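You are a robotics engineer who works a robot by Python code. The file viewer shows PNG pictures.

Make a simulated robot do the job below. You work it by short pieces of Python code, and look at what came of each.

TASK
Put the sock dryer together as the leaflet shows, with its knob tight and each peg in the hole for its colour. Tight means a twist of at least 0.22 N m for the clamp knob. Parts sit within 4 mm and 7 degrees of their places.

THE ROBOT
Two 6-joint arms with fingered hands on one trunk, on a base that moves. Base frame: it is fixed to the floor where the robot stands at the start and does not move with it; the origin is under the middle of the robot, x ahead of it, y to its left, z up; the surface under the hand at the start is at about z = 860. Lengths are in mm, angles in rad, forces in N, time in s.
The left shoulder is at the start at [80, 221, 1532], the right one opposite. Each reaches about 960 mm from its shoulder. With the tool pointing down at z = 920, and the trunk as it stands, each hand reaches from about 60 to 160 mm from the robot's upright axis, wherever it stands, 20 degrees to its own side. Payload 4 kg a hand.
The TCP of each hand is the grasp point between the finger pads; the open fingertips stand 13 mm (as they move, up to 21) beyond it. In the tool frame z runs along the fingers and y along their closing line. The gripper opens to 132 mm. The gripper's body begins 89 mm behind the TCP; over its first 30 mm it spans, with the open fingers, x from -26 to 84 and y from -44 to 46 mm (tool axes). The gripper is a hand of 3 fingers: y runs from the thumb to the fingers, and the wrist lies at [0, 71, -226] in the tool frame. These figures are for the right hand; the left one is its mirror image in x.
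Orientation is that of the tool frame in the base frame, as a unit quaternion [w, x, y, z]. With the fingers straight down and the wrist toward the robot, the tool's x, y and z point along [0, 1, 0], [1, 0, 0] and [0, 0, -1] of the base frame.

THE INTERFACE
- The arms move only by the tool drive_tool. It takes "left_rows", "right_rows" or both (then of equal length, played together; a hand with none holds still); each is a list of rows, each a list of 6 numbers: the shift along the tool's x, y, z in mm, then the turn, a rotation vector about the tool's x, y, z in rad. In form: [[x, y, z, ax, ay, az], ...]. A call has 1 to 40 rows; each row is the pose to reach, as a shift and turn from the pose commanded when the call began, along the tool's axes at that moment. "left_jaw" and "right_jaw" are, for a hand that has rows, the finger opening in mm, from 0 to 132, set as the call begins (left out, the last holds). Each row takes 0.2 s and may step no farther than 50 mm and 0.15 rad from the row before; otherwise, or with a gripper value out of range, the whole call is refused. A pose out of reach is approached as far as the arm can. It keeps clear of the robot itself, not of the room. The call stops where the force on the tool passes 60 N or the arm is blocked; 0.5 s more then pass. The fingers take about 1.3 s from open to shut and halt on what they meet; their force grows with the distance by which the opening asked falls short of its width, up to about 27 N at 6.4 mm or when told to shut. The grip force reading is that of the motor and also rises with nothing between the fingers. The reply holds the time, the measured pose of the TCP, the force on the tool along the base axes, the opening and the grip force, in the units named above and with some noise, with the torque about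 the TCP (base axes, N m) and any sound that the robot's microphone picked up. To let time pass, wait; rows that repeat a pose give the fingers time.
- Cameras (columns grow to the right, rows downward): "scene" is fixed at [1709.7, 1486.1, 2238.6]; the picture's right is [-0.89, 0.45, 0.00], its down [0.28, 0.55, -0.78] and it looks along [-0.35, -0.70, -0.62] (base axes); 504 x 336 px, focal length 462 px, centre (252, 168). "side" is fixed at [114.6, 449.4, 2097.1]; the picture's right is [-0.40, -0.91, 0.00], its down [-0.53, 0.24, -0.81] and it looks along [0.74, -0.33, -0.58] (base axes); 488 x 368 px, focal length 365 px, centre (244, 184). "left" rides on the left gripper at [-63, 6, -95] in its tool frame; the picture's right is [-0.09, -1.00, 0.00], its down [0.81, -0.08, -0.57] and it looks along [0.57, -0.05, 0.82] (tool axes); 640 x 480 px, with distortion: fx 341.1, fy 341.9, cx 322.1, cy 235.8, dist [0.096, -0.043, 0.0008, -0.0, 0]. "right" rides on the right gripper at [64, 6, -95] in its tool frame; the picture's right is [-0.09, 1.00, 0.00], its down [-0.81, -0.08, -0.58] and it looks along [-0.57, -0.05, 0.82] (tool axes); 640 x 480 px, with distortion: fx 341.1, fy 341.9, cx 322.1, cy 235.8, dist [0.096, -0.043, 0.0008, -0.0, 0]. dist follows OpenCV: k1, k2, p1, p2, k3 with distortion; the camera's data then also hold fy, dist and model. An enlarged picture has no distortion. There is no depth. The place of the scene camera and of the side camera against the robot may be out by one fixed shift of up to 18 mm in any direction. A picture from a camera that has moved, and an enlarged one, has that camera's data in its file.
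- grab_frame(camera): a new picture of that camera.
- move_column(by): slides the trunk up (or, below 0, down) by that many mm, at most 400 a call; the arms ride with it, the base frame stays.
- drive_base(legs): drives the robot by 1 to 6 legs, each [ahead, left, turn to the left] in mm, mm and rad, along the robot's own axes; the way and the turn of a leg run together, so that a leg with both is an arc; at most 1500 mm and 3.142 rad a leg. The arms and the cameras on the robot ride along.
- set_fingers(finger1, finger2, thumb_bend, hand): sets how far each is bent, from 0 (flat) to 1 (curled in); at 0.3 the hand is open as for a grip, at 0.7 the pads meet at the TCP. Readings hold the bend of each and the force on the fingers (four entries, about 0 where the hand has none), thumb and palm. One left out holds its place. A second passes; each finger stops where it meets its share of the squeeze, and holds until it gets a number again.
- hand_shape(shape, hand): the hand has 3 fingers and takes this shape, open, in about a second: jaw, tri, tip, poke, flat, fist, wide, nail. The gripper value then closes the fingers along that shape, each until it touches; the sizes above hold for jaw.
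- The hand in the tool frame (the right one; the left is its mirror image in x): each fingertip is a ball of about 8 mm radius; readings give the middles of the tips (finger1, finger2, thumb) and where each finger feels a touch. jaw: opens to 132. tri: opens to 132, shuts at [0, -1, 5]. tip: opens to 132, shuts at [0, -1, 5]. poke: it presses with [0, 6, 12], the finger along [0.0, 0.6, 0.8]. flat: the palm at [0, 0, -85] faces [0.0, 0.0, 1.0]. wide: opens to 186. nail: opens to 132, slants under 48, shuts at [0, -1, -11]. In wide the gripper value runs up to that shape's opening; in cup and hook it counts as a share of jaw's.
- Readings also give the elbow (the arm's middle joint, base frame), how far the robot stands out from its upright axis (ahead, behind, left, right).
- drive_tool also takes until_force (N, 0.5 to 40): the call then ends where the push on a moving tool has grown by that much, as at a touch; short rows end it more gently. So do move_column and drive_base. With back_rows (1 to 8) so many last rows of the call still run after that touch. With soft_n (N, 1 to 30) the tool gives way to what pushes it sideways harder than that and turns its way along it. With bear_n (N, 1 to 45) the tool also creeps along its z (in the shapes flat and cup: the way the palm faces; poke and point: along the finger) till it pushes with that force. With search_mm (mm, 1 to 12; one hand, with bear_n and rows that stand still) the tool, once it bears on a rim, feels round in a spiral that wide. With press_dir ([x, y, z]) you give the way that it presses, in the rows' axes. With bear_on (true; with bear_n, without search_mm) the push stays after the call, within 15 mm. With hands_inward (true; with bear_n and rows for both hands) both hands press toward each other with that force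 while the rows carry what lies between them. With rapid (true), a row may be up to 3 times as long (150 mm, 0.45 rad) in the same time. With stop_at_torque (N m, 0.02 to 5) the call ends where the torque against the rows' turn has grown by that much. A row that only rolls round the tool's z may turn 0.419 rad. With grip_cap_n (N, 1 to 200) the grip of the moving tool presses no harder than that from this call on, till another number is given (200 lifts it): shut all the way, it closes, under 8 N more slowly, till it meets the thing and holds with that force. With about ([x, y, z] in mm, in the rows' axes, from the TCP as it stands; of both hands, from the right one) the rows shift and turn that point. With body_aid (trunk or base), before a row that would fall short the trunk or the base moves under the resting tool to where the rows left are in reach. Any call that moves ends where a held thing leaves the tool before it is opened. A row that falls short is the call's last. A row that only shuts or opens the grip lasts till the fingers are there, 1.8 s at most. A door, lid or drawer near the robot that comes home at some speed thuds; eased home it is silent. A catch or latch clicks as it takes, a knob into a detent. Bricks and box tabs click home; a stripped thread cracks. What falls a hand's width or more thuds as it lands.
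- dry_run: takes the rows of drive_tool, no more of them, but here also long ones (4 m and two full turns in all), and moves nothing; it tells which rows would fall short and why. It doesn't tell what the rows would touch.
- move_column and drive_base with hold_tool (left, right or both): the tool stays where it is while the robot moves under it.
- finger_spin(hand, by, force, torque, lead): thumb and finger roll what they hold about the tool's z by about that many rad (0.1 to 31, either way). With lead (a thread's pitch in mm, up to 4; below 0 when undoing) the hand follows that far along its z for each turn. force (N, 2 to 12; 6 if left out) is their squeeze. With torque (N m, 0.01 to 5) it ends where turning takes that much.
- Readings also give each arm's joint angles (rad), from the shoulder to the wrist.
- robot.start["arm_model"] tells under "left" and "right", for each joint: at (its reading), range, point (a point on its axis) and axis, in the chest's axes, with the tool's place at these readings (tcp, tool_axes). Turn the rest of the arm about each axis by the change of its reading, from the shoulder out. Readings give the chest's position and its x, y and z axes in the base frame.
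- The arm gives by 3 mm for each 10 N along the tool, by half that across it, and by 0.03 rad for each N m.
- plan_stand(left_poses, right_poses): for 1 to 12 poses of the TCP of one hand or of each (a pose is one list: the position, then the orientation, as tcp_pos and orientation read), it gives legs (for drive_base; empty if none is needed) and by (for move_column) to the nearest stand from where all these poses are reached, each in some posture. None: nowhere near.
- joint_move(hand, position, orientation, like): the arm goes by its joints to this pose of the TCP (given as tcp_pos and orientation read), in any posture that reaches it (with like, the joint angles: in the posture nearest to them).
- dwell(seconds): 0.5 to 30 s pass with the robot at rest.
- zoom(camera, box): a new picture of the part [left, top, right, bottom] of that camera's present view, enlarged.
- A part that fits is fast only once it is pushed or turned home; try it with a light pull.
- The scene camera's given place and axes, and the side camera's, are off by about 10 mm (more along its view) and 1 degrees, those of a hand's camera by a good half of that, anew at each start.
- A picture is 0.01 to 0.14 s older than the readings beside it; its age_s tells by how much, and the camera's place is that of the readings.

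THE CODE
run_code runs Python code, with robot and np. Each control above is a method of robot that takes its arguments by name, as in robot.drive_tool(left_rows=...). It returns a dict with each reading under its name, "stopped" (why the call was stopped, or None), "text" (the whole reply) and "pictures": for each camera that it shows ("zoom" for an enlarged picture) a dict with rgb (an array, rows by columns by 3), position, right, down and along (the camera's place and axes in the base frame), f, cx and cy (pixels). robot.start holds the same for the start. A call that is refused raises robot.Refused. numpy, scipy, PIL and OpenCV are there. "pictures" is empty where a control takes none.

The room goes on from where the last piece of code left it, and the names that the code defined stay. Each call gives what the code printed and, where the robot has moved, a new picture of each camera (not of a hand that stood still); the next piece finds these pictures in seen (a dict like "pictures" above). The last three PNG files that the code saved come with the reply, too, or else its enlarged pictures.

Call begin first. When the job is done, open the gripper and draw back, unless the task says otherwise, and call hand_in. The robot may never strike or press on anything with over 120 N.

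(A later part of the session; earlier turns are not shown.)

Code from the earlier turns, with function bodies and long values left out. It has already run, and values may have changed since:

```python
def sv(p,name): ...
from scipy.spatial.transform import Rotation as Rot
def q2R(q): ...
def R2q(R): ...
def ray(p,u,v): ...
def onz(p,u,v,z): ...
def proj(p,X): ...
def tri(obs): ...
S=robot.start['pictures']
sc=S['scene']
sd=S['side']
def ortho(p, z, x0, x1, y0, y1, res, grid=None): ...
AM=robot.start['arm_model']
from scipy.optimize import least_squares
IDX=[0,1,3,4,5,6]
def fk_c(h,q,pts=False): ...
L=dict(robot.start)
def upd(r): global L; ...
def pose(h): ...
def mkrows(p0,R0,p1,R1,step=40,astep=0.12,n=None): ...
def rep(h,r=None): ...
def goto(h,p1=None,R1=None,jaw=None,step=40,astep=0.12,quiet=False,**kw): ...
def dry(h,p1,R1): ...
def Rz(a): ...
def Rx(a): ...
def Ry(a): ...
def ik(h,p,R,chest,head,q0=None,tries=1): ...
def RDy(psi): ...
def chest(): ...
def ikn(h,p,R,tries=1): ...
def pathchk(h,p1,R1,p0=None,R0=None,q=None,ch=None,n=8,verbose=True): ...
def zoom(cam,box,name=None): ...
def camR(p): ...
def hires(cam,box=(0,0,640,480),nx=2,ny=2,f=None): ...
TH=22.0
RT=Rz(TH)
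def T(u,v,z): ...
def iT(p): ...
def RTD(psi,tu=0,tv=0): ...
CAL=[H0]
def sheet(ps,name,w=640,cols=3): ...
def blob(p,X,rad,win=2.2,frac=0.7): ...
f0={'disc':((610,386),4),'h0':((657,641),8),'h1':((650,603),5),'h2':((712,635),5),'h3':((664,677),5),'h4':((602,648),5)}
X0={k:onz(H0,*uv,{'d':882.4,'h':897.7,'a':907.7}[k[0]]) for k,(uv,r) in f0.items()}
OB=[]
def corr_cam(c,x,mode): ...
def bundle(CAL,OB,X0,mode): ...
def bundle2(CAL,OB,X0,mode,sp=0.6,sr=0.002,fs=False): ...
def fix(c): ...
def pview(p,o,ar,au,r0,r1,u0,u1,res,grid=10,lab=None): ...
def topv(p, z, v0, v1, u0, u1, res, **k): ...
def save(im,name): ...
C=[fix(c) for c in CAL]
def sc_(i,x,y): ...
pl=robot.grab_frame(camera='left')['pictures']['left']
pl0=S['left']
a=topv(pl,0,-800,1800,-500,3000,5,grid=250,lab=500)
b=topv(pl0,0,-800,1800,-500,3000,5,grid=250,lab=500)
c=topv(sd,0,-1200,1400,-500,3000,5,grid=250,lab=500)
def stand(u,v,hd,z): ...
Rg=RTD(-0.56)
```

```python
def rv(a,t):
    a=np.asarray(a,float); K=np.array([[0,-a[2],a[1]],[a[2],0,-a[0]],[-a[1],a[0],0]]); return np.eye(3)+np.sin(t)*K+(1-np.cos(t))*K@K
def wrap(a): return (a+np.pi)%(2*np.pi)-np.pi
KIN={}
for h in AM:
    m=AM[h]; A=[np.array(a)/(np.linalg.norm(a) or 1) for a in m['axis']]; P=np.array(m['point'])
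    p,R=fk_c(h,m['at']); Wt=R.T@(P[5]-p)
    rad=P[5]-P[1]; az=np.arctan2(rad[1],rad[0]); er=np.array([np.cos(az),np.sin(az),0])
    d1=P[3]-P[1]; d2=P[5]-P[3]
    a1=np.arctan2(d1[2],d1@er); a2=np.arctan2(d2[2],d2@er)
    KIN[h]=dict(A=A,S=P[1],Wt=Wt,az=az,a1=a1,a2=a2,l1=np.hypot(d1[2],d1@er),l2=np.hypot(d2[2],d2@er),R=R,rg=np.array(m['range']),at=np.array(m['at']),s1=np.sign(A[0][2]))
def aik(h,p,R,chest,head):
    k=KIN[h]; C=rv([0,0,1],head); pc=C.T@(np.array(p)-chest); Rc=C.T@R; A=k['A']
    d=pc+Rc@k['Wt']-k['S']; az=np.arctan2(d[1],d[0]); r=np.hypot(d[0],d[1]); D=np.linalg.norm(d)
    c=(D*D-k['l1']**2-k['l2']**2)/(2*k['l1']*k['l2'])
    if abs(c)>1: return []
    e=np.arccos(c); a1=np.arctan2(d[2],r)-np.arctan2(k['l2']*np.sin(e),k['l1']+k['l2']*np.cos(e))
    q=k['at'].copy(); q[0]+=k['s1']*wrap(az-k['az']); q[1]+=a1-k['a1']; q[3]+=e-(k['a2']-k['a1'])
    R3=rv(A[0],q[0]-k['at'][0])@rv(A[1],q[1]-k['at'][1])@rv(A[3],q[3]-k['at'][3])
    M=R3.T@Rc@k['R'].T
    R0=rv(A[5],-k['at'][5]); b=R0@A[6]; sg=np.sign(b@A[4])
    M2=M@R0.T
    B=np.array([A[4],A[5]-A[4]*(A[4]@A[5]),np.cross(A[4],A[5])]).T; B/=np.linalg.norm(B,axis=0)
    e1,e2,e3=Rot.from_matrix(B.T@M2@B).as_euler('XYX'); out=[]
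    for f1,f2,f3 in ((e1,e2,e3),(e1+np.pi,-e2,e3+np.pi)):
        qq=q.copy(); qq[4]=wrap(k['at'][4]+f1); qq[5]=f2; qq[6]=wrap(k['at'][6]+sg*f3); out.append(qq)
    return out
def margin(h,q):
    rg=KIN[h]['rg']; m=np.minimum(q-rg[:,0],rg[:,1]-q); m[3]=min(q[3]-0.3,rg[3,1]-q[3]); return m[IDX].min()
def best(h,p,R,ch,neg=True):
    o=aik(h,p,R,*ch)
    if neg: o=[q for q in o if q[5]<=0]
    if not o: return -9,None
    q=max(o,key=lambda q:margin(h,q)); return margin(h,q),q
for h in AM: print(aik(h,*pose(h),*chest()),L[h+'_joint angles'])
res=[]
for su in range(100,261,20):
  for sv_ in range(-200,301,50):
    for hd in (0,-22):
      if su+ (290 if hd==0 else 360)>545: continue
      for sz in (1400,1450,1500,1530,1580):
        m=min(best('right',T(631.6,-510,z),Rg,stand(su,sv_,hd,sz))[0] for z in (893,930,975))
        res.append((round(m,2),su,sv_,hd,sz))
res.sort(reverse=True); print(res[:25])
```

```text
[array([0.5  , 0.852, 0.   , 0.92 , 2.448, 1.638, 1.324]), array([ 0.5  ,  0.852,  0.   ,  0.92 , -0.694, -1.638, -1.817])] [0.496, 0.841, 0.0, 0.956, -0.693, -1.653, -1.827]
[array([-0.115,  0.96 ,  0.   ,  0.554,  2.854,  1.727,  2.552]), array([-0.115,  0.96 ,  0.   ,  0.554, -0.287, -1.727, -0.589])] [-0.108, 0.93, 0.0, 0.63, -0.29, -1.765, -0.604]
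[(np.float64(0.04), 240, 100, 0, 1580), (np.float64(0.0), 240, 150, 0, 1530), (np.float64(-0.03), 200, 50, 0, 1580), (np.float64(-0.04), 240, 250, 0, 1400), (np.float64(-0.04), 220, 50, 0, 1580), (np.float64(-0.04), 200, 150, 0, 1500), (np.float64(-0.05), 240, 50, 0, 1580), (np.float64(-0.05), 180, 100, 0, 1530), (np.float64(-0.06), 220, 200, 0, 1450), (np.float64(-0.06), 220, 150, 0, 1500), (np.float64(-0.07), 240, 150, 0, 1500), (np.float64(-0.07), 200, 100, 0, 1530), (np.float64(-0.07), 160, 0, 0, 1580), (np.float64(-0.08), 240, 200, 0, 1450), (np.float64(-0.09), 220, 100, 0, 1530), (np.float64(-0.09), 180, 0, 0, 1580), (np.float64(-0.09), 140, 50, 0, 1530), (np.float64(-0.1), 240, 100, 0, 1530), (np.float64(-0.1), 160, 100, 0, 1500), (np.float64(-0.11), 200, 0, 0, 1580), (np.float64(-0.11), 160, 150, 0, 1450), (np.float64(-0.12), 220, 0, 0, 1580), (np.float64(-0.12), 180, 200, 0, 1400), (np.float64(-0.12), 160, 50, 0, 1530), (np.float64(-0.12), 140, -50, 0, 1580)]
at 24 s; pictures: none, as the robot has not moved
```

```python
for tilt in (10,15,20,25):
    Rg_=Rg@Ry(-tilt)
    res=[]
    for su in range(140,251,20):
      for sv_ in range(-200,301,50):
          for sz in (1400,1450,1500,1530,1580):
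            m=min(best('right',T(631.6,-510,z),Rg_,stand(su,sv_,0,sz))[0] for z in (893,930,975))
            res.append((round(float(m),2),su,sv_,sz))
    res.sort(reverse=True); print(tilt,RT.T@Rg_[:,2],res[:8])
for i in (2,): 
    print(iT(onz(C[2],*sc_(2,1322,372)[1:],892)), iT(onz(C[2],*sc_(2,1327,411)[1:],950)))
save(C[2]['rgb'][700:,600:],'a.png')
```

```text
10 [-0.002 -0.174 -0.985] [(0.08, 240, 250, 1450), (0.08, 220, 200, 1500), (0.08, 220, 100, 1580), (0.07, 240, 200, 1500), (0.07, 240, 100, 1580), (0.06, 200, 150, 1530), (0.05, 220, 150, 1530), (0.04, 240, 150, 1530)]
15 [-0.003 -0.259 -0.966] [(0.16, 240, 200, 1530), (0.13, 240, 150, 1580), (0.12, 240, 300, 1400), (0.11, 220, 250, 1450), (0.11, 200, 100, 1580), (0.1, 220, 200, 1500), (0.1, 220, 100, 1580), (0.09, 240, 250, 1450)]
20 [-0.003 -0.342 -0.94 ] [(0.21, 240, 150, 1580), (0.18, 240, 200, 1530), (0.14, 240, 300, 1400), (0.13, 200, 250, 1450), (0.13, 200, 200, 1500), (0.13, 200, 100, 1580), (0.12, 240, 250, 1450), (0.12, 240, 200, 1500)]
25 [-0.004 -0.423 -0.906] [(0.23, 240, 150, 1580), (0.22, 220, 200, 1530), (0.21, 240, 250, 1500), (0.21, 240, 200, 1530), (0.17, 220, 300, 1400), (0.16, 240, 300, 1400), (0.16, 200, 250, 1450), (0.16, 200, 200, 1500)]
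[ 984.058 -124.297  892.   ] [ 986.17  -125.812  950.   ]
at 24 s; pictures: a.png
```

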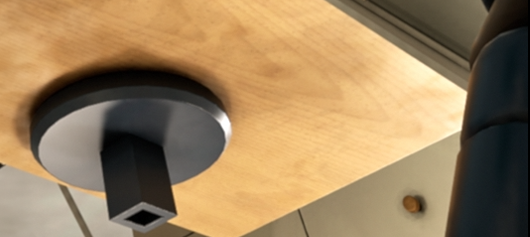

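```python
Rgl=RTD(180-0.56)
res=[]
for su in range(0,251,50):
  for sv_ in range(-350,-99,50):
     for hd in (0,-22):
      for sz in (1400,1450,1530):
        m=min(best('left',T(631.6,-510,z),Rgl,stand(su,sv_,hd,sz))[0] for z in (893,950,1050))
        res.append((round(float(m),2),su,sv_,hd,sz))
res.sort(reverse=True); print(res[:20])
def apath(h,ps,ch,q=None,n=6,verbose=True):
    mm=9
    for (p0,R0),(p1,R1) in zip(ps[:-1],ps[1:]):
        r_=Rot.from_matrix(R0.T@R1).as_rotvec()
        for s in np.arange(0,n+1)/n:
            o=aik(h,p0+(np.array(p1)-p0)*s,R0@Rot.from_rotvec(r_*s).as_matrix(),*ch)
            if not o:
                if verbose: print('out of reach',s)
                return -9,None
            if q is None: q=[x for x in o if x[5]<=0][0]
            o=[q+wrap(x-q) for x in o]
            q=min(o,key=lambda x:np.abs(x-q).max()); mm=min(mm,margin(h,q))
            if verbose>1: print(round(s,2),np.round(q[IDX],2),round(margin(h,q),2))
        if verbose==1: print(np.round(q[IDX],2),round(mm,2))
    return mm,q
def chk(h,*ps,verbose=1): return apath(h,[pose(h)]+list(ps),chest(),np.array(L[h+'_joint angles']),verbose=verbose)[0]
print(best('left',T(631.6,-510,895),Rgl,stand(150,-280,0,1530)))
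print(best('left',T(631.6,-510,895),Rgl,stand(150,-220,-22,1530)))
```

```text
[(0.61, 50, -300, -22, 1530), (0.6, 100, -350, 0, 1530), (0.58, 150, -350, 0, 1530), (0.57, 150, -300, 0, 1530), (0.56, 100, -250, -22, 1530), (0.56, 50, -350, -22, 1530), (0.56, 0, -250, -22, 1450), (0.54, 100, -300, -22, 1530), (0.53, 100, -350, -22, 1530), (0.52, 200, -300, 0, 1530), (0.52, 150, -200, -22, 1530), (0.52, 50, -200, -22, 1450), (0.52, 0, -300, -22, 1450), (0.52, 0, -350, -22, 1530), (0.51, 200, -350, 0, 1530), (0.51, 100, -300, 0, 1450), (0.51, 50, -300, 0, 1400), (0.5, 50, -350, 0, 1450), (0.49, 150, -250, -22, 1530), (0.48, 250, -250, 0, 1530)]
(np.float64(0.4618745811505898), array([-0.934,  0.572,  0.   ,  0.762, -0.661, -0.982, -1.939]))
(np.float64(0.6652430200858641), array([-0.684,  0.449,  0.   ,  0.965, -0.666, -1.127, -1.878]))
at 24 s; pictures: none, as the robot has not moved
```

```python
print(iT(onz(sc,376,96,600)),iT(onz(sc,376,96,750)),iT(onz(sc,349,105,600)),iT(onz(sc,404,92,600)))
pr=[(np.array([600,-260,1080.]),Ry(-15)@RDy(80)),(np.array([340,-250,980.]),Ry(-5)@RDy(90))]
chk('right',*pr)
pl_=[(np.array([400,560,1060.]),RDy(-70)),(np.array([350,330,1000.]),RDy(-100)),(np.array([440,100,1030.]),RDy(-135)),(np.array([560,-70,1050.]),Rgl)]
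chk('left',*pl_,verbose=1)
```

```text
[-619.501 -511.108  600.   ] [-366.717 -396.815  750.   ] [-385.032 -588.73   600.   ] [-804.684 -388.186  600.   ]
[-0.07  0.31  1.71 -0.73 -1.87 -1.52] 0.07
[-0.18 -0.37  2.15 -0.72 -1.78 -1.53] 0.07
[ 0.68  0.2   1.81 -0.67 -1.72 -2.1 ] 0.26
[ 0.16 -0.32  2.18 -0.65 -1.59 -2.01] 0.26
[-0.5  -0.04  2.02 -0.67 -1.71 -2.04] 0.26
[-0.65  0.4   1.49 -0.58 -1.5  -2.19] 0.26
at 24 s; pictures: none, as the robot has not moved
```

```python
def go(h,*ps,force=False,**kw):
    m=chk(h,*ps,verbose=0)
    if m<0.0 and not force: print('PATH CHECK FAILED',m); chk(h,*ps); return None
    for p1,R1 in ps:
        r=goto(h,p1,R1,**kw)
        if r['stopped']: return r
        e=np.linalg.norm(pose(h)[0]-p1)
        if e>12 and 'until_force' not in kw: print('off by',e); print(r['text'][:600]); return None
    return r
go('right',*pr); go('left',*pl_)
```

```text
right t 25.7 pos [599.7, -259.6, 1080.4] q [0.131, 0.086, 0.988, 0.011] F [0.3, 0.5, 0.3] T [-0.01, 0.02, 0.01] open 131.9 grip 0.0 J [-0.063, 0.3, 0.0, 1.73, -0.731, -1.868, -1.52]  
right t 28.3 pos [338.3, -253.2, 977.3] q [0.045, 0.002, 0.999, 0.002] F [-0.2, 0.3, -0.2] T [0.0, 0.01, -0.01] open 131.9 grip 0.1 J [-0.154, -0.379, 0.0, 2.157, -0.714, -1.761, -1.525]  
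left t 30.0 pos [400.1, 561.1, 1055.0] q [0.0, 0.985, 0.174, 0.001] F [-0.1, 0.5, 0.5] T [0.01, -0.01, 0.0] open 131.7 grip 0.1 J [0.672, 0.199, 0.0, 1.808, -0.661, -1.707, -2.087]  
left t 32.7 pos [348.1, 329.8, 1002.4] q [0.001, 0.996, -0.086, 0.001] F [-0.1, 0.4, 0.0] T [-0.03, 0.02, 0.01] open 131.7 grip 0.0 J [0.155, -0.318, 0.0, 2.19, -0.653, -1.599, -2.009]  
left t 34.8 pos [441.1, 98.5, 1029.2] q [-0.004, 0.923, -0.385, 0.0] F [0.9, -0.3, -0.3] T [0.01, 0.01, -0.04] open 131.7 grip 0.0 J [-0.508, -0.035, 0.0, 2.009, -0.679, -1.703, -2.042]  
left t 36.5 pos [562.1, -65.9, 1048.7] q [0.002, 0.828, -0.56, 0.0] F [0.1, 0.2, -0.7] T [0.0, -0.01, 0.0] open 131.7 grip 0.0 J [-0.646, 0.405, 0.0, 1.492, -0.581, -1.497, -2.192]
at 37 s; pictures: scene, right, left, side
```

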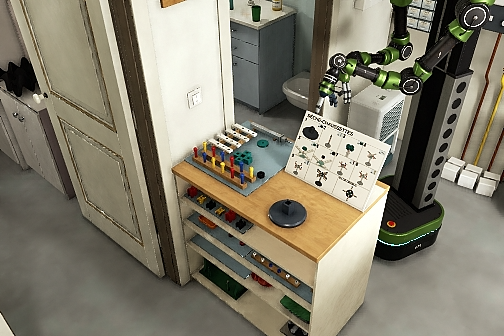

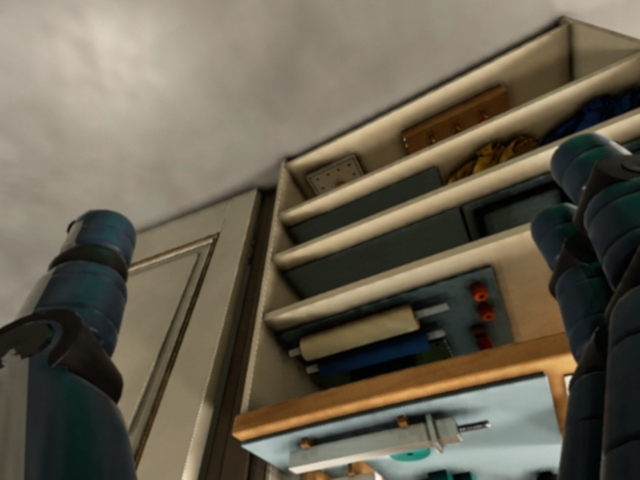

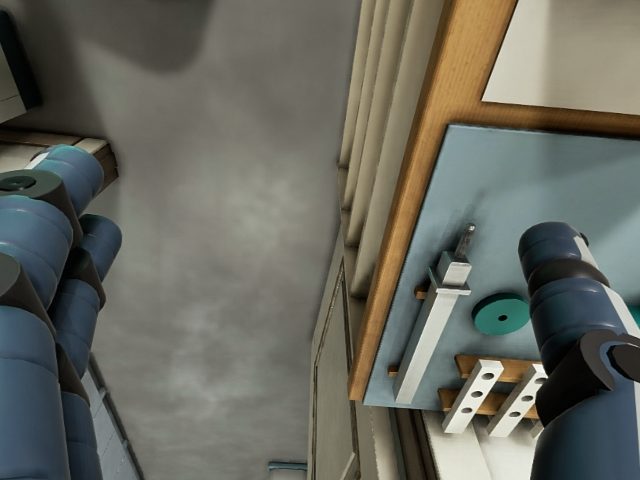

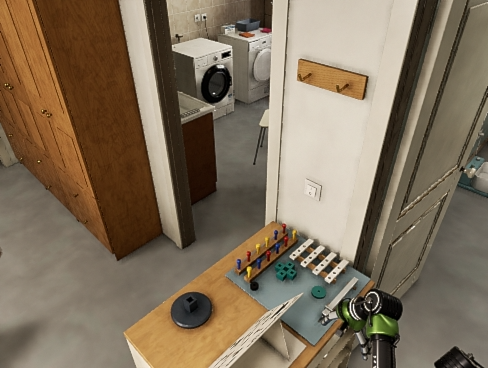

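```python
r=upd(robot.drive_base(legs=[[190,-125,0]])); print(r['stopped'],L['robot x, y, heading'],L['chest position']); rep('left'); rep('right')
vl=[(T(650,-440,1050),RTD(180,0,-10)),(T(690,-500,1070),RTD(225,0,0)),(T(660,-500,1050),RTD(270,0,0)),(T(700,-470,1030),RTD(250,0,-25)),(T(720,-480,1040),RTD(190,-20,-30)),(T(680,-460,1020),RTD(190,15,-20))]
chk('left',*vl)
for p_,R_ in vl: print(iT(p_+R_@np.array([0,71,-226])), iT(p_+R_@np.array([-84,0,-100])))
```

```text
None [181.8, -126.4, -0.002] [186.7, -128.4, 1531.1]
left t 39.1 pos [746.7, -195.4, 1048.2] q [0.002, 0.827, -0.562, 0.001] F [-0.6, 0.0, -0.6] T [0.01, 0.01, -0.02] open 131.7 grip 0.0 J [-0.646, 0.403, 0.0, 1.492, -0.581, -1.496, -2.19]  
right t 39.1 pos [523.2, -381.9, 976.7] q [0.047, 0.003, 0.999, 0.002] F [1.2, 0.2, 0.3] T [-0.04, -0.01, -0.01] open 131.9 grip 0.0 J [-0.155, -0.377, 0.0, 2.155, -0.714, -1.761, -1.525]  
[-0.63  0.35  1.53 -0.72 -1.38 -2.17] 0.52
[-0.59  0.84  0.8  -0.69 -1.75 -1.47] 0.26
out of reach 1.0
[ 540.834 -440.    1260.238] [ 632.635 -356.    1148.481]
[ 639.795 -550.205 1296.   ] [ 630.603 -440.603 1170.   ]
[ 660. -571. 1276.] [ 576. -500. 1150.]
[ 582.48  -536.718 1224.563] [ 586.2   -441.27  1087.272]
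[ 546.446 -436.602 1195.283] [ 657.368 -375.14  1086.233]
[ 536.999 -520.685 1198.844] [ 632.091 -403.125 1127.359]
at 39 s; pictures: scene, right, left, side
```

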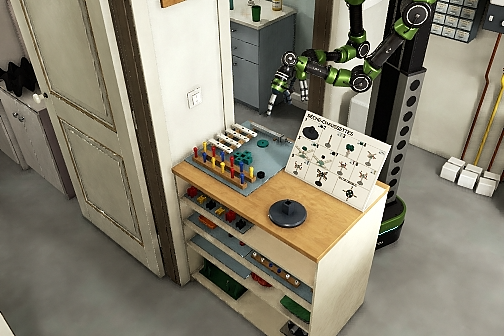

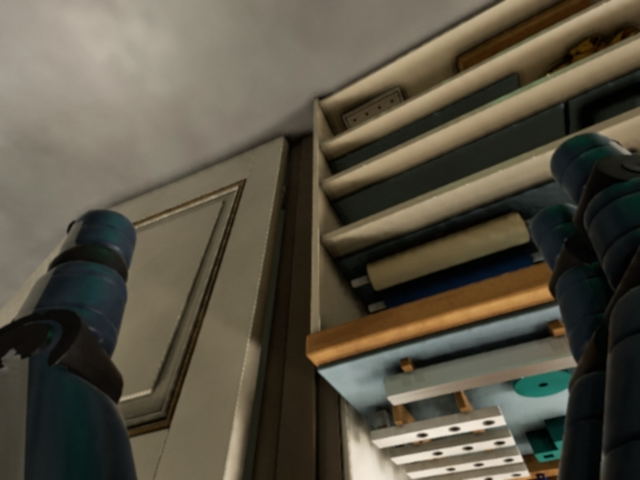

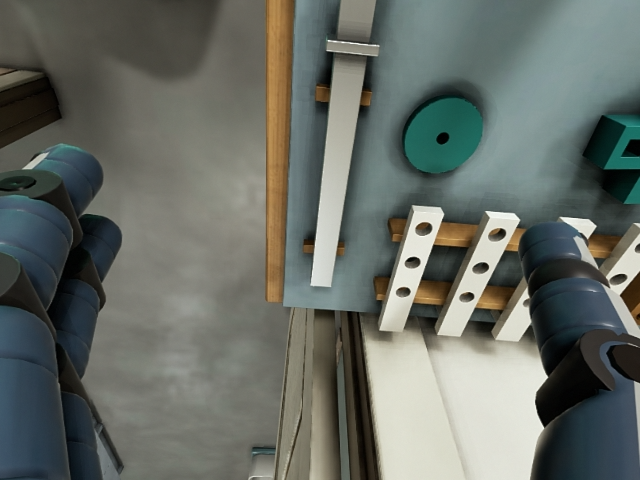

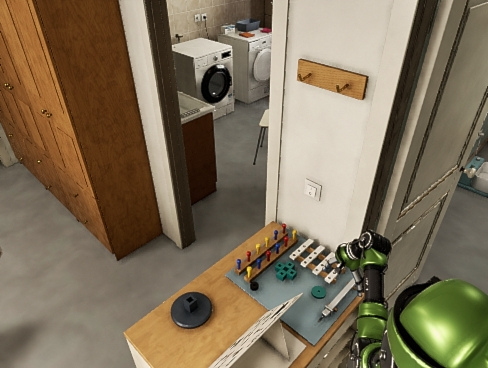

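```python
vl=[(T(650,-440,1050),RTD(180,0,-10)),(T(680,-490,1070),RTD(225,0,0)),(T(670,-470,1030),RTD(255,-10,-20)),(T(720,-480,1040),RTD(190,-25,-30)),(T(690,-470,1020),RTD(190,15,-20)),(T(690,-470,1040),RTD(150,10,-10))]
m=chk('left',*vl)
if m>0:
    CL=[]
    for v_ in vl:
        go('left',v_); upd(robot.dwell(seconds=0.5)); CL.append(hires('left',(80,20,560,470),2,2))
    sheet(CL,'a.png',500)
    for c in CL:
        p,R=c['pose']; print(R.T@(c['position']-p), Rot.from_matrix(R.T@camR(c)).as_rotvec())
```

```text
[-0.63  0.35  1.53 -0.72 -1.38 -2.17] 0.52
[-0.59  0.77  0.91 -0.7  -1.79 -1.5 ] 0.22
[-0.63  0.55  1.17 -0.7  -1.89 -0.81] 0.12
[-0.6   0.3   1.4  -1.05 -1.05 -1.4 ] 0.12
[-0.7   0.6   0.95 -1.09 -1.37 -1.87] 0.12
[-0.58  0.5   1.28 -0.51 -1.16 -2.74] 0.12
left t 40.8 pos [765.9, -162.7, 1050.5] q [-0.076, 0.825, -0.558, 0.049] F [0.8, 0.1, 0.0] T [0.01, -0.02, 0.06] open 131.7 grip 0.0 J [-0.639, 0.333, 0.0, 1.559, -0.733, -1.393, -2.173]  
left t 43.1 pos [815.9, -200.8, 1070.3] q [0.002, 0.98, -0.199, -0.001] F [-0.7, -0.3, 0.3] T [0.01, -0.01, 0.0] open 131.7 grip 0.1 J [-0.599, 0.766, 0.0, 0.942, -0.702, -1.805, -1.504]  
left t 45.3 pos [796.5, -184.4, 1029.7] q [0.03, 0.978, 0.076, 0.191] F [0.5, 1.2, -0.7] T [0.0, -0.01, 0.02] open 131.7 grip 0.0 J [-0.639, 0.531, 0.0, 1.201, -0.702, -1.899, -0.815]  
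left t 48.1 pos [847.7, -174.5, 1040.8] q [-0.066, 0.853, -0.407, 0.319] F [0.9, 0.0, -0.2] T [0.06, 0.04, -0.02] open 131.7 grip 0.1 J [-0.609, 0.288, 0.0, 1.419, -1.052, -1.063, -1.407]  
left t 50.4 pos [815.3, -177.9, 1018.3] q [-0.215, 0.842, -0.495, 0.006] F [0.5, 0.3, 0.8] T [0.02, -0.02, 0.0] open 131.7 grip 0.2 J [-0.71, 0.581, 0.0, 0.984, -1.087, -1.388, -1.887]  
left t 52.7 pos [817.5, -177.2, 1039.6] q [0.114, -0.645, 0.754, 0.053] F [-0.3, -0.7, 0.3] T [0.0, 0.0, -0.03] open 131.7 grip 0.1 J [-0.592, 0.485, 0.0, 1.299, -0.518, -1.168, -2.74]  
[-62.291   5.872 -95.573] [-0.465  0.508 -1.607]
[-63.042   5.882 -93.863] [-0.464  0.509 -1.606]
[-63.03    6.353 -93.702] [-0.461  0.506 -1.605]
[-65.162   8.195 -94.284] [-0.46   0.509 -1.606]
[-64.094   5.8   -94.496] [-0.464  0.508 -1.605]
[-63.715   6.435 -93.998] [-0.463  0.509 -1.608]
at 53 s; pictures: scene, left, side, a.png
```

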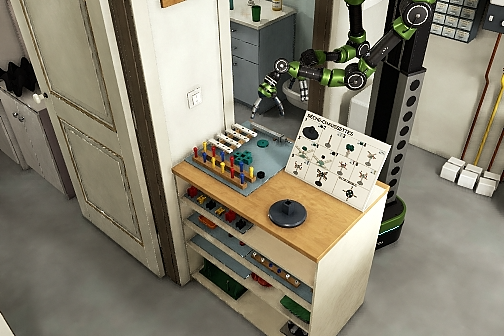

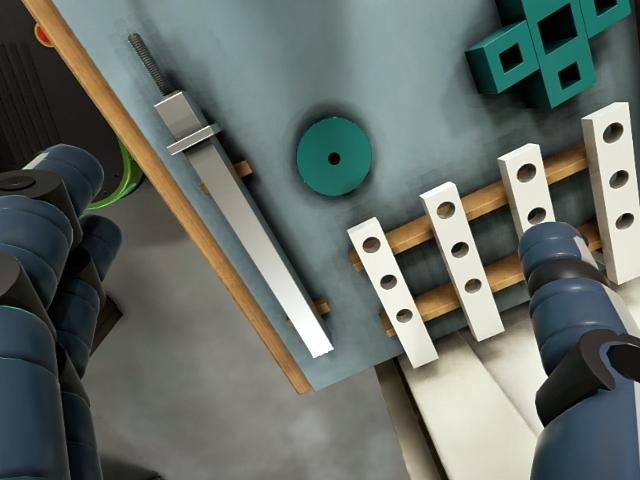

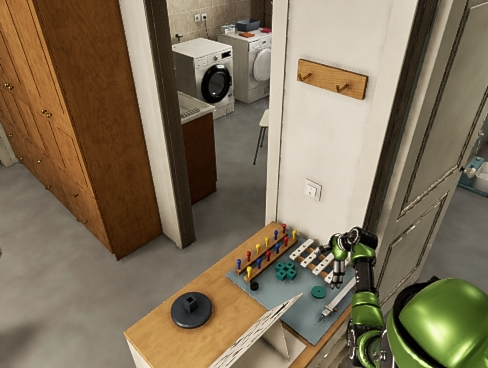

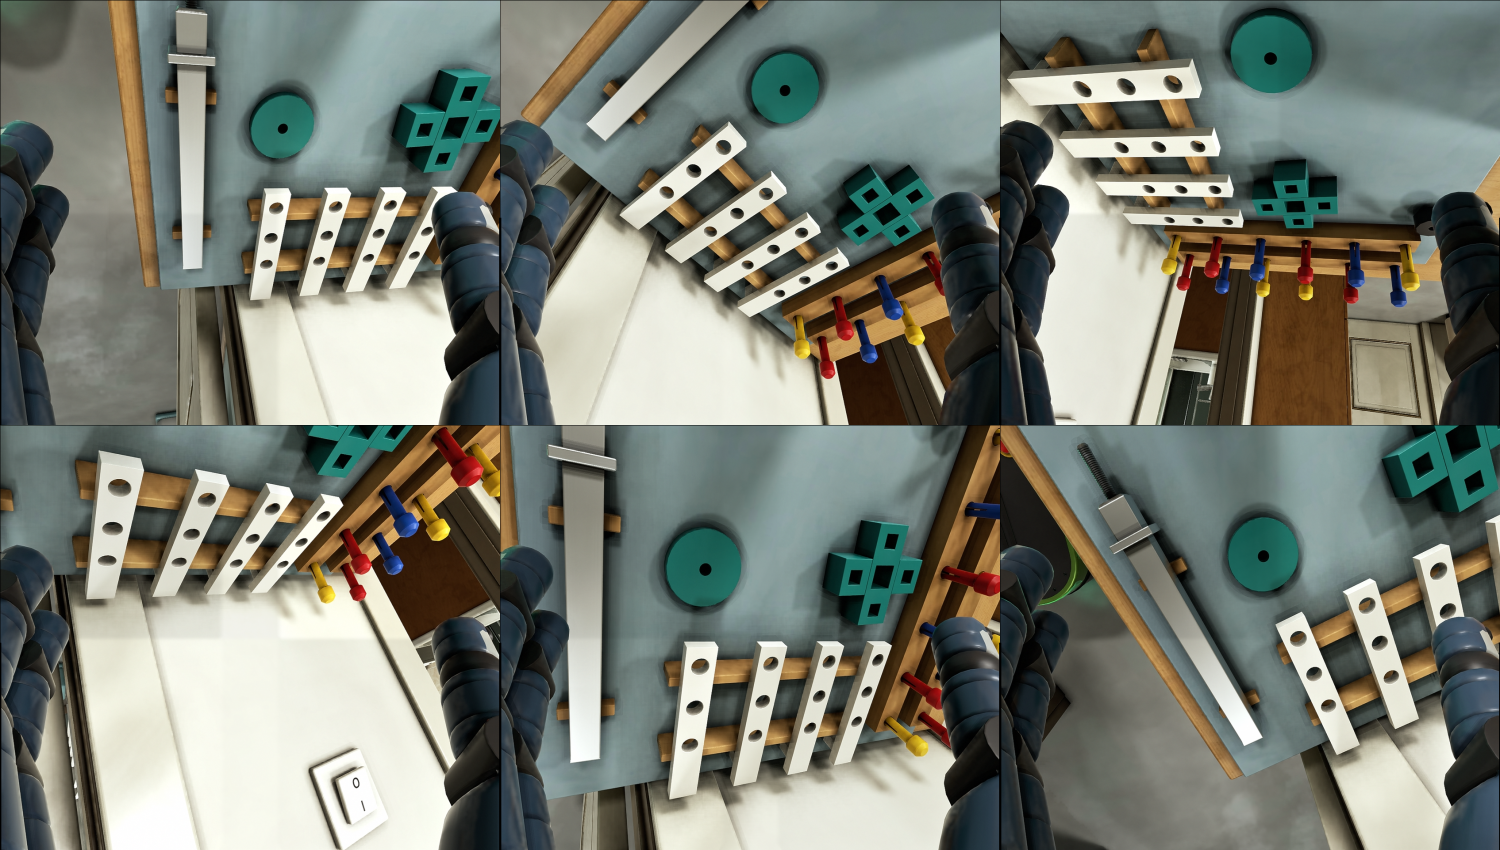

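```python
def corr_cam(c,x,mode):
    c=dict(c)
    if mode=='cam': R=camR(c); u,_,vt=np.linalg.svd(R); R=u@vt; o=np.array(c['position'])
    else:
        p,Rt=c['pose']
        if c['cam']=='right': R=Rt@Rot.from_rotvec([-0.463,-0.508,1.607]).as_matrix(); o=p+Rt@np.array([63,5.5,-96])
        else: R=Rt@Rot.from_rotvec([-0.463,0.508,-1.607]).as_matrix(); o=p+Rt@np.array([-63.4,6.2,-94.5])
    o=o+R@x[:3]; R=R@Rot.from_rotvec(x[3:6]).as_matrix()
    c.update(position=o,right=R[:,0],down=R[:,1],along=R[:,2]); return c
LM={k:tri([(C[i],*b) for i,kk,b in OB if kk==k])[0] for k in X0}
def detect(CL,LM,win=1.8):
    O=[]
    for i,c in enumerate(CL):
        for k in LM:
            b=blob(c,LM[k],f0[k][1],frac=0.75 if k[0]=='a' else 0.5,win=win)
            if b is not None: O.append((i,k,b))
    return O
OL=detect(CL,LM,2.6); print(len(OL))
for i in range(6): print(i,np.median([b-proj(CL[i],LM[k])[0] for j,k,b in OL if j==i],0),sum(o[0]==i for o in OL))
x1,P1=bundle2(CL,OL,LM,'cam',sp=0.8)
OL=detect([corr_cam(c,x1,'cam') for c in CL],P1,2.0); print(len(OL))
x1,P1=bundle2(CL,OL,P1,'cam',sp=0.8); x2,P2=bundle2(CL,OL,P1,'tcp',sp=0.8)
print([iT(LM[k]) for k in ('disc','h0','a00','a02','a30','a32')])
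```

```text
95
0 [-1.531  1.695] 17
1 [-2.828  1.4  ] 18
2 [-2.427 -6.483] 18
3 [ -3.146 -12.333] 13
4 [-2.414  2.515] 18
5 [1.825 2.212] 11
cam cost 6.9 x [-0.277 -2.743  7.885] [-0.177  0.247 -0.394] f -8.848367191817596e-09 sd [0.776 1.096 1.819] rms 0.07748511043253788 med 0.042492653154653226
[[ 0.187 -0.431 -0.148  0.248  0.511 -0.903]
 [ 0.282 -0.513 -0.386  0.251  0.609 -0.979]
 [-0.141  0.511 -0.376 -0.371 -0.073  0.231]
 [-0.064  0.245  0.488 -0.586 -0.639  0.145]
 [-0.584  0.179  0.579  0.517 -0.342  0.626]
 [ 0.228 -0.091  0.056 -0.186  0.098  0.521]]
[array([ 712.088, -482.353,  879.376]), array([ 870.869, -471.042,  894.619]), array([ 709.035, -618.429,  905.78 ]), array([ 709.229, -547.477,  905.726]), array([ 886.944, -619.142,  905.669]), array([ 887.045, -547.955,  905.732])]
95
cam cost 7.0 x [-0.275 -2.723  7.9  ] [-0.17   0.248 -0.396] f -1.2259306660094416e-08 sd [0.772 1.089 1.817] rms 0.07904467223585204 med 0.042651244908711305
[[ 0.191 -0.438 -0.137  0.201  0.499 -0.897]
 [ 0.258 -0.49  -0.392  0.282  0.691 -0.892]
 [-0.118  0.494 -0.361 -0.412 -0.119  0.155]
 [-0.075  0.25   0.485 -0.526 -0.58   0.129]
 [-0.572  0.18   0.564  0.524 -0.401  0.637]
 [ 0.227 -0.095  0.048 -0.189  0.091  0.534]]
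[array([ 712.094, -482.349,  879.365]), array([ 871.411, -471.06 ,  894.126]), array([ 709.046, -618.42 ,  905.776]), array([ 709.236, -547.47 ,  905.725]), array([ 886.852, -619.074,  905.725]), array([ 887.097, -547.959,  905.68 ])]
tcp cost 7.7 x [-0.999 -2.325  4.101] [-0.244  0.208 -0.203] f -2.94336922320618e-09 sd [0.753 1.01  1.862] rms 0.08134210014100955 med 0.049237532777738124
[[-0.178  1.005 -0.776 -1.257 -0.054 -1.468]
 [ 0.216 -0.23  -0.302  0.104  1.071 -1.304]
 [ 0.129  0.162  0.116  0.702 -1.199  0.945]
 [-0.651 -0.168  0.421 -0.467 -0.395  0.611]
 [ 0.101 -0.263  0.197  0.421  0.339  1.342]
 [ 0.227 -0.211  0.254  0.185  0.332 -0.421]]
[array([ 711.548, -482.425,  878.725]), array([ 873.011, -471.236,  894.575]), array([ 707.997, -620.681,  905.696]), array([ 708.445, -548.671,  905.485]), array([ 888.204, -621.405,  906.401]), array([ 888.716, -549.305,  906.303])]
[array([ 711.713, -481.269,  883.338]), array([ 872.012, -470.928,  898.467]), array([ 707.62 , -617.91 ,  910.261]), array([ 708.223, -546.608,  910.161]), array([ 886.59 , -619.667,  910.203]), array([ 887.277, -548.205,  910.239])]
at 53 s; pictures: none, as the robot has not moved
```

```python
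r=go('left',(T(712,-482,950),RTD(180)),jaw=0)
r=goto('left',T(712,-482,915),RTD(180)); print(L['left_fingertips'])
r=goto('left',T(712,-482,885),RTD(180),step=1.5,until_force=2.0); print(r['text'][:300])
upd(robot.dwell(seconds=0.6)); rep('left'); print(L['left_mean force'],L['left_fingertips'],L['left_finger forces'])
p,R=pose('left'); print([iT(p+R@np.array(t)) for t in L['left_fingertips']])
goto('left',T(712,-482,950),RTD(180))
```

```text
left t 54.8 pos [839.9, -180.3, 950.4] q [0.002, 0.831, -0.556, -0.003] F [-0.4, 0.5, 0.5] T [0.01, -0.04, -0.01] open 96.7 grip 0.0 J [-0.531, 0.639, 0.0, 0.819, -0.618, -1.082, -2.025]  
left t 55.9 pos [840.1, -181.6, 914.7] q [0.002, 0.828, -0.561, 0.001] F [0.3, -1.3, -0.6] T [-0.02, 0.01, -0.04] open 69.6 grip 0.0 J [-0.532, 0.686, 0.0, 0.623, -0.674, -0.953, -1.923]  
[[-11.2, 42.5, 5.1], [11.8, 42.1, 5.1], [-0.2, -45.1, 4.1]]
left t 60.3 pos [841.8, -179.1, 890.3] q [-0.002, 0.828, -0.561, 0.001] F [0.5, -0.1, 2.1] T [-0.01, -0.07, 0.04] open 0.0 grip 27.2 J [-0.529, 0.798, 0.0, 0.333, -0.78, -0.819, -1.772] STOP stopped in row 18 (left hand): the force on the tool changed by as much as was asked; the commanded pose now lies on the row's line, as far along as the tool got
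clock: 60.3
left_tcp_pos: [841.8, -179.1, 890.3]
left_orientation: [-0.002, 0.828, -0.561, 0.001]
left_wrist_force: [0.5, -0.1, 2.1]
left_ft_torque: [-0.01, -0.07, 0.04]
left_opening: 0.0
left_gripper_force: 27.2
left_shape: jaw
left_bend: [0.73, 0.73, 0.73]
left_finger forces: [0.1, 0.1, 0.1, 0.0, 
left t 60.9 pos [841.7, -179.2, 890.2] q [-0.002, 0.828, -0.561, 0.001] F [0.8, 0.1, 1.2] T [0.0, 0.0, -0.01] open 0.0 grip 26.9 J [-0.529, 0.796, 0.0, 0.333, -0.78, -0.819, -1.772]  
[0.37, 0.12, 1.46] [[-12.3, 1.2, 3.5], [12.2, 1.1, 3.3], [1.0, 1.5, 0.7]] [0.0, 0.0, 0.0, 0.1, 0.1, 0.0]
[array([ 712.148, -469.151,  886.702]), array([ 712.145, -493.651,  886.888]), array([ 711.78 , -482.451,  889.493])]
left t 62.0 pos [838.2, -180.9, 952.6] q [0.001, 0.829, -0.56, 0.001] F [-1.6, -0.5, 0.3] T [0.0, 0.01, -0.02] open 0.0 grip 26.7 J [-0.532, 0.618, 0.0, 0.864, -0.611, -1.093, -2.042]
at 62 s; pictures: scene, left, side
```

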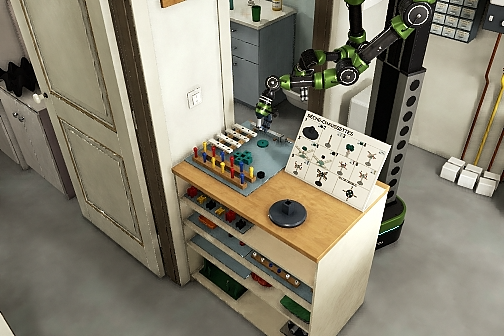

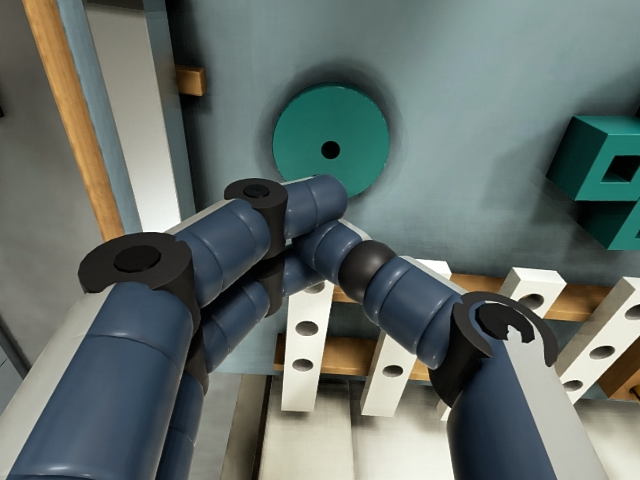

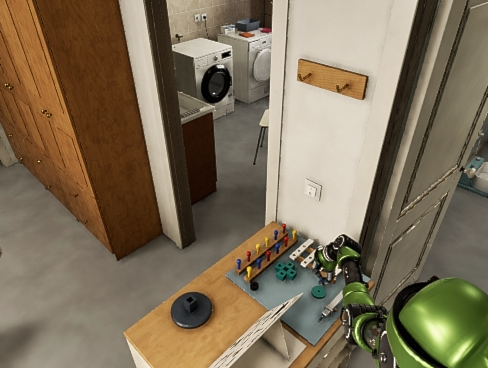

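```python
def bundle3(CAL,OB,X0,mode,sp=0.7,sr=0.002):
    ks=list(X0); n=len(CAL); di=ks.index('disc')
    def f(x):
        cs=[corr_cam(corr_cam(c,x[:6],mode),x[6+6*i:12+6*i],'cam') for i,c in enumerate(CAL)]
        P=x[6+6*n:].reshape(-1,3); D=x[6:6+6*n].reshape(-1,6)
        az=np.array([P[i,2] for i,k in enumerate(ks) if k[0]=='a'])
        return np.r_[np.concatenate([proj(cs[i],P[ks.index(k)])[0]-b for i,k,b in OB])/0.3,x[:3]/6,x[3:6]/0.01,(P[di,2]-879)/0.3,(az-az.mean())/0.3,(D[:,:3]/sp).ravel(),(D[:,3:]/sr).ravel()]
    s=least_squares(f,np.r_[np.zeros(6+6*n),np.array([X0[k] for k in ks]).ravel()],loss='soft_l1',x_scale='jac')
    P=dict(zip(ks,s.x[6+6*n:].reshape(-1,3))); D=s.x[6:6+6*n].reshape(-1,6)
    print(mode,round(s.cost,1),s.x[:3],np.degrees(s.x[3:6]),[iT(P[k]) for k in ('disc','h0','a00','a32')])
    return s.x[:6],P,[corr_cam(corr_cam(c,s.x[:6],mode),D[i],'cam') for i,c in enumerate(CAL)]
PP=[];XC={'left':{},'right':{}}
for h,cs,ob in (('right',CAL,OB),('left',CL,OL)):
    for m in ('cam','tcp'):
        XC[h][m],P,cc=bundle3(cs,ob,P1,m); PP.append(P)
LM={k:np.mean([P[k] for P in PP],0) for k in P1}
def refine(c,LM,ob):
    def f(x):
        d=corr_cam(c,x,'cam'); return np.r_[np.concatenate([proj(d,LM[k])[0]-b for k,b in ob])/0.3,x[:3]/1,x[3:]/0.003]
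    return corr_cam(c,least_squares(f,np.zeros(6),loss='soft_l1',x_scale='jac').x,'cam')
C=[refine(fix(c),LM,[(k,b) for j,k,b in OB if j==i]) for i,c in enumerate(CAL)]
CLr=[refine(fix(c),LM,[(k,b) for j,k,b in OL if j==i]) for i,c in enumerate(CL)]
for k in LM: print(k,iT(LM[k]))
save(np.vstack([topv(c,900.5,-660,-340,605,660,0.22) for c in (C[0],C[1],CLr[0],CLr[5])]),'a.png')
```

```text
cam 9.5 [-2.564  0.95   6.342] [ 0.269 -0.158  0.278] [array([ 712.447, -482.505,  879.014]), array([ 873.449, -472.216,  894.054]), array([ 708.381, -619.938,  905.675]), array([ 888.799, -549.922,  905.651])]
tcp 8.5 [-1.235  0.901  5.437] [ 0.219 -0.147  0.291] [array([ 712.678, -481.272,  879.019]), array([ 874.301, -470.931,  894.185]), array([ 708.596, -619.07 ,  905.785]), array([ 889.759, -548.91 ,  905.831])]
cam 9.8 [-0.222 -2.893  8.124] [-0.16   0.244 -0.363] [array([ 712.242, -482.29 ,  879.004]), array([ 871.593, -471.066,  893.828]), array([ 709.145, -618.469,  905.318]), array([ 887.303, -548.025,  905.308])]
tcp 11.6 [-0.926 -2.098  4.615] [-0.161  0.171 -0.198] [array([ 711.373, -482.392,  878.989]), array([ 872.855, -471.391,  894.216]), array([ 707.849, -620.392,  905.655]), array([ 888.66 , -549.466,  905.727])]
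disc [ 712.185 -482.115  879.007]
h0 [ 873.049 -471.401  894.071]
h1 [ 841.698 -473.981  894.573]
h2 [ 869.903 -440.676  894.745]
h3 [ 903.535 -468.968  894.474]
h4 [ 874.992 -502.37   894.643]
a00 [ 708.493 -619.467  905.608]
a01 [ 708.689 -583.705  905.605]
a02 [ 708.979 -547.818  905.62 ]
a10 [ 768.397 -619.849  905.602]
a11 [ 768.641 -584.031  905.572]
a12 [ 768.966 -548.148  905.556]
a20 [ 828.243 -620.349  905.614]
a21 [ 828.483 -584.529  905.617]
a22 [ 828.834 -548.628  905.573]
a30 [ 888.112 -620.868  905.579]
a31 [ 888.27  -584.982  905.669]
a32 [ 888.63  -549.081  905.629]
at 62 s; pictures: a.png
```

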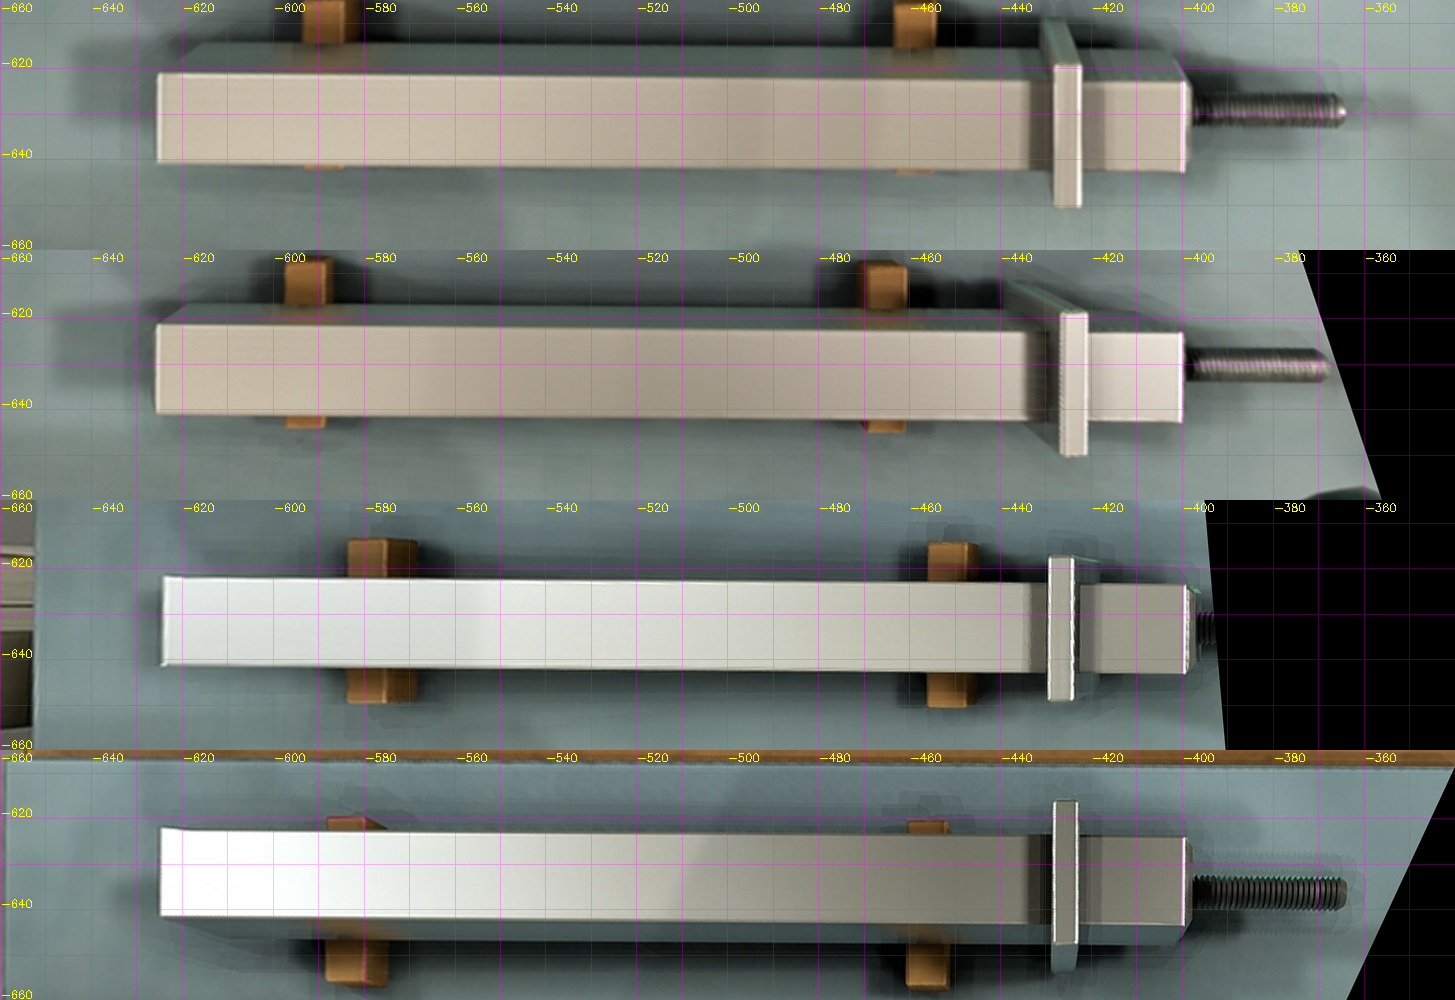

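```python
def perr(h,p1,R1):
    p,R=pose(h); return np.linalg.norm(p-p1),np.linalg.norm(Rot.from_matrix(R.T@R1).as_rotvec())
def fine(h,p1,R1,tol=0.5,atol=0.004,n=3,**kw):
    r=go(h,(np.array(p1),R1),quiet=True,**kw)
    if r is None or r['stopped']: rep(h); return r
    kw.pop('jaw',None)
    for i in range(n):
        e,a=perr(h,p1,R1)
        if e<tol and a<atol: break
        r=goto(h,p1,R1,quiet=True,**kw)
        if r['stopped']: break
    st_(h); return r
def st_(h):
    p,R=pose(h); print(h,'t',L['clock'],'T',np.round(iT(p),1),'F',np.round(iT(L[h+'_wrist_force']),1),'M',np.round(iT(L[h+'_ft_torque']),2),'open',L[h+'_opening'],'grip',L[h+'_gripper_force'],'J',np.array(L[h+'_joint angles'])[IDX].round(2),L.get('stopped') or '')
def jaw(h,w,n=1,**kw):
    r=upd(robot.drive_tool(**{h+'_rows':[[0]*6]*n,h+'_jaw':w},**kw)); st_(h); return r
Rgl=RTD(180-0.42)
fine('left',T(632.2,-505,945),Rgl,jaw=50)
jaw('left',50); print(L['left_fingertips'])
fine('left',T(632.2,-505,894),Rgl,step=15)
```

```text
left t 65.1 T [ 631.9 -505.5  944.3] F [-0.7 -0.2  0.4] M [-0.01  0.03  0.03] open 49.0 grip 0.1 J [-0.67  0.53  0.98 -0.64 -1.19 -1.96] 
left t 65.3 T [ 631.9 -505.7  944.3] F [-1.1 -0.3 -0.9] M [ 0.   -0.02  0.03] open 49.0 grip 0.1 J [-0.67  0.53  0.98 -0.64 -1.19 -1.95] 
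[[-12.1, 32.8, 5.2], [11.7, 33.6, 4.9], [-0.1, -33.4, 3.3]]
left t 67.4 T [ 631.9 -505.1  894. ] F [ 0.4 -0.1  0.5] M [-0.01 -0.03  0.01] open 49.0 grip 0.0 J [-0.67  0.6   0.72 -0.7  -1.04 -1.81]
at 67 s; pictures: scene, left, side
```

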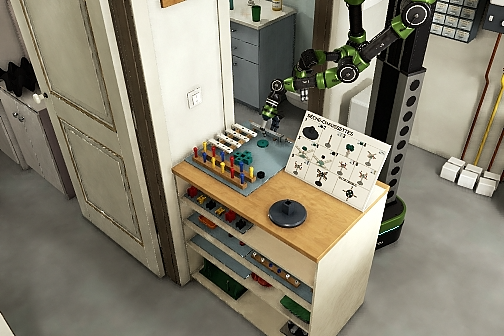

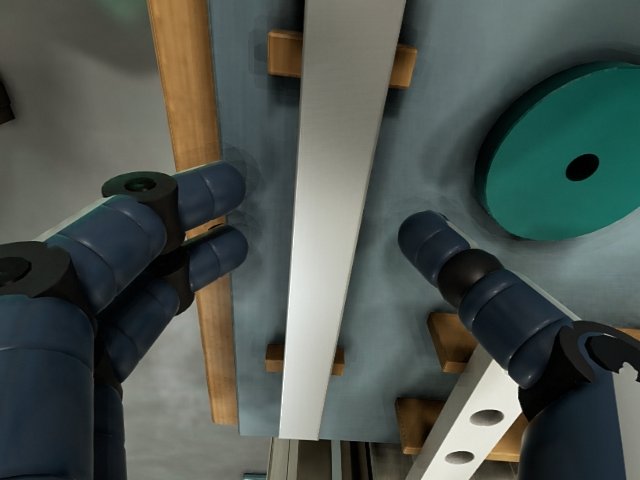

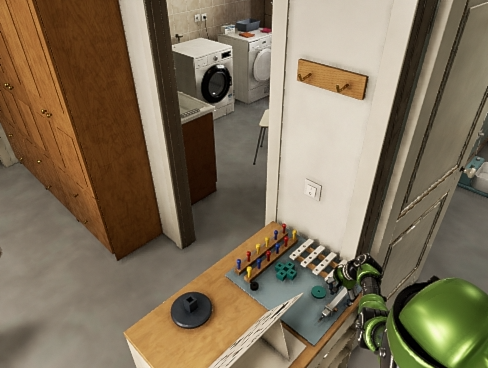

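```python
jaw('left',0); jaw('left',0,3); print(L['left_fingertips'],L['left_finger forces'],L['left_bend'])
G0=hires('left',(200,0,440,480),1,2); 
goto('left',pose('left')[0]+[0,0,30],step=8); upd(robot.dwell(seconds=1)); st_('left'); print(L['left_mean force'],L['left_fingertips'],L['left_finger forces']); print(L['text'])
```

```text
left t 69.2 T [ 632.4 -505.   893.1] F [-0.4 -0.6 -0.2] M [-0.01  0.    0.01] open 17.4 grip 27.0 J [-0.67  0.6   0.71 -0.7  -1.04 -1.81] 
left t 70.0 T [ 632.4 -505.   893.2] F [-0.2  0.4 -0.7] M [0.01 0.04 0.02] open 17.2 grip 27.4 J [-0.67  0.6   0.71 -0.7  -1.04 -1.81] 
[[-11.9, 17.2, 4.7], [12.5, 17.0, 4.8], [-1.2, -15.1, 3.4]] [13.2, 13.1, 0.0, 0.0, 25.8, 0.1] [0.65, 0.65, 0.66]
left t 71.6 pos [775.6, -231.5, 924.7] q [-0.002, 0.828, -0.561, 0.0] F [0.0, -0.2, -1.2] T [0.04, -0.03, -0.01] open 17.3 grip 26.6 J [-0.667, 0.555, 0.0, 0.885, -0.663, -1.14, -1.899]  
left t 72.6 T [ 632.4 -505.3  924.9] F [ 0.4  0.3 -1.5] M [-0.04 -0.    0.  ] open 17.3 grip 27.3 J [-0.67  0.56  0.88 -0.66 -1.14 -1.9 ] 
[-0.05, 0.18, -1.15] [[-11.9, 17.2, 4.7], [12.5, 17.0, 4.8], [-1.2, -15.1, 3.4]] [12.7, 12.9, 0.0, 0.0, 25.5, 0.0]
clock: 72.6
left_tcp_pos: [775.6, -231.6, 924.9]
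left_orientation: [-0.002, 0.828, -0.561, 0.0]
left_wrist_force: [0.3, 0.4, -1.5]
left_mean force: [-0.05, 0.18, -1.15]
left_ft_torque: [-0.04, -0.02, 0.0]
left_opening: 17.3
left_gripper_force: 27.3
left_shape: jaw
left_bend: [0.65, 0.65, 0.66]
left_finger forces: [12.7, 12.9, 0.0, 0.0, 25.5, 0.0]
left_fingertips: [[-11.9, 17.2, 4.7], [12.5, 17.0, 4.8], [-1.2, -15.1, 3.4]]
left_touch: [[-10.9, 12.1, 5.2], [11.7, 12.6, 4.6], [-0.1, -8.0, 2.5]]
left_joint angles: [-0.667, 0.555, 0.0, 0.885, -0.663, -1.14, -1.899]
left_elbow: [445.9, -50.1, 1230.9]
right_tcp_pos: [523.4, -383.5, 975.7]
right_orientation: [0.046, 0.003, 0.999, 0.003]
right_wrist_force: [0.0, -0.4, 0.1]
right_mean force: [0.05, -0.02, -0.1]
right_ft_torque: [0.0, 0.02, -0.01]
right_opening: 131.9
right_gripper_force: 0.0
right_shape: jaw
right_bend: [0.3, 0.3, 0.3]
right_finger forces: [0.0, 0.0, 0.0, 0.0, 0.1, 0.0]
right_fingertips: [[12.2, 74.1, 4.6], [-12.5, 74.0, 5.4], [0.0, -75.0, 3.2]]
right_joint angles: [-0.155, -0.377, 0.0, 2.155, -0.714, -1.761, -1.525]
right_elbow: [164.3, -361.6, 1170.1]
trunk travel left (down, up): [-785.0, 55.0]
robot x, y, heading: [181.8, -126.4, -0.002]
stands out: [651.0, 290.0, 320.0, 341.0]
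chest position: [188.4, -128.2, 1532.3]
chest axes: [[1.0, -0.0034, -0.0019], [0.0034, 1.0, 0.001], [0.0019, -0.001, 1.0]]
at 73 s; pictures: scene, left, side, 143_zoom.png, 144_zoom.png
```

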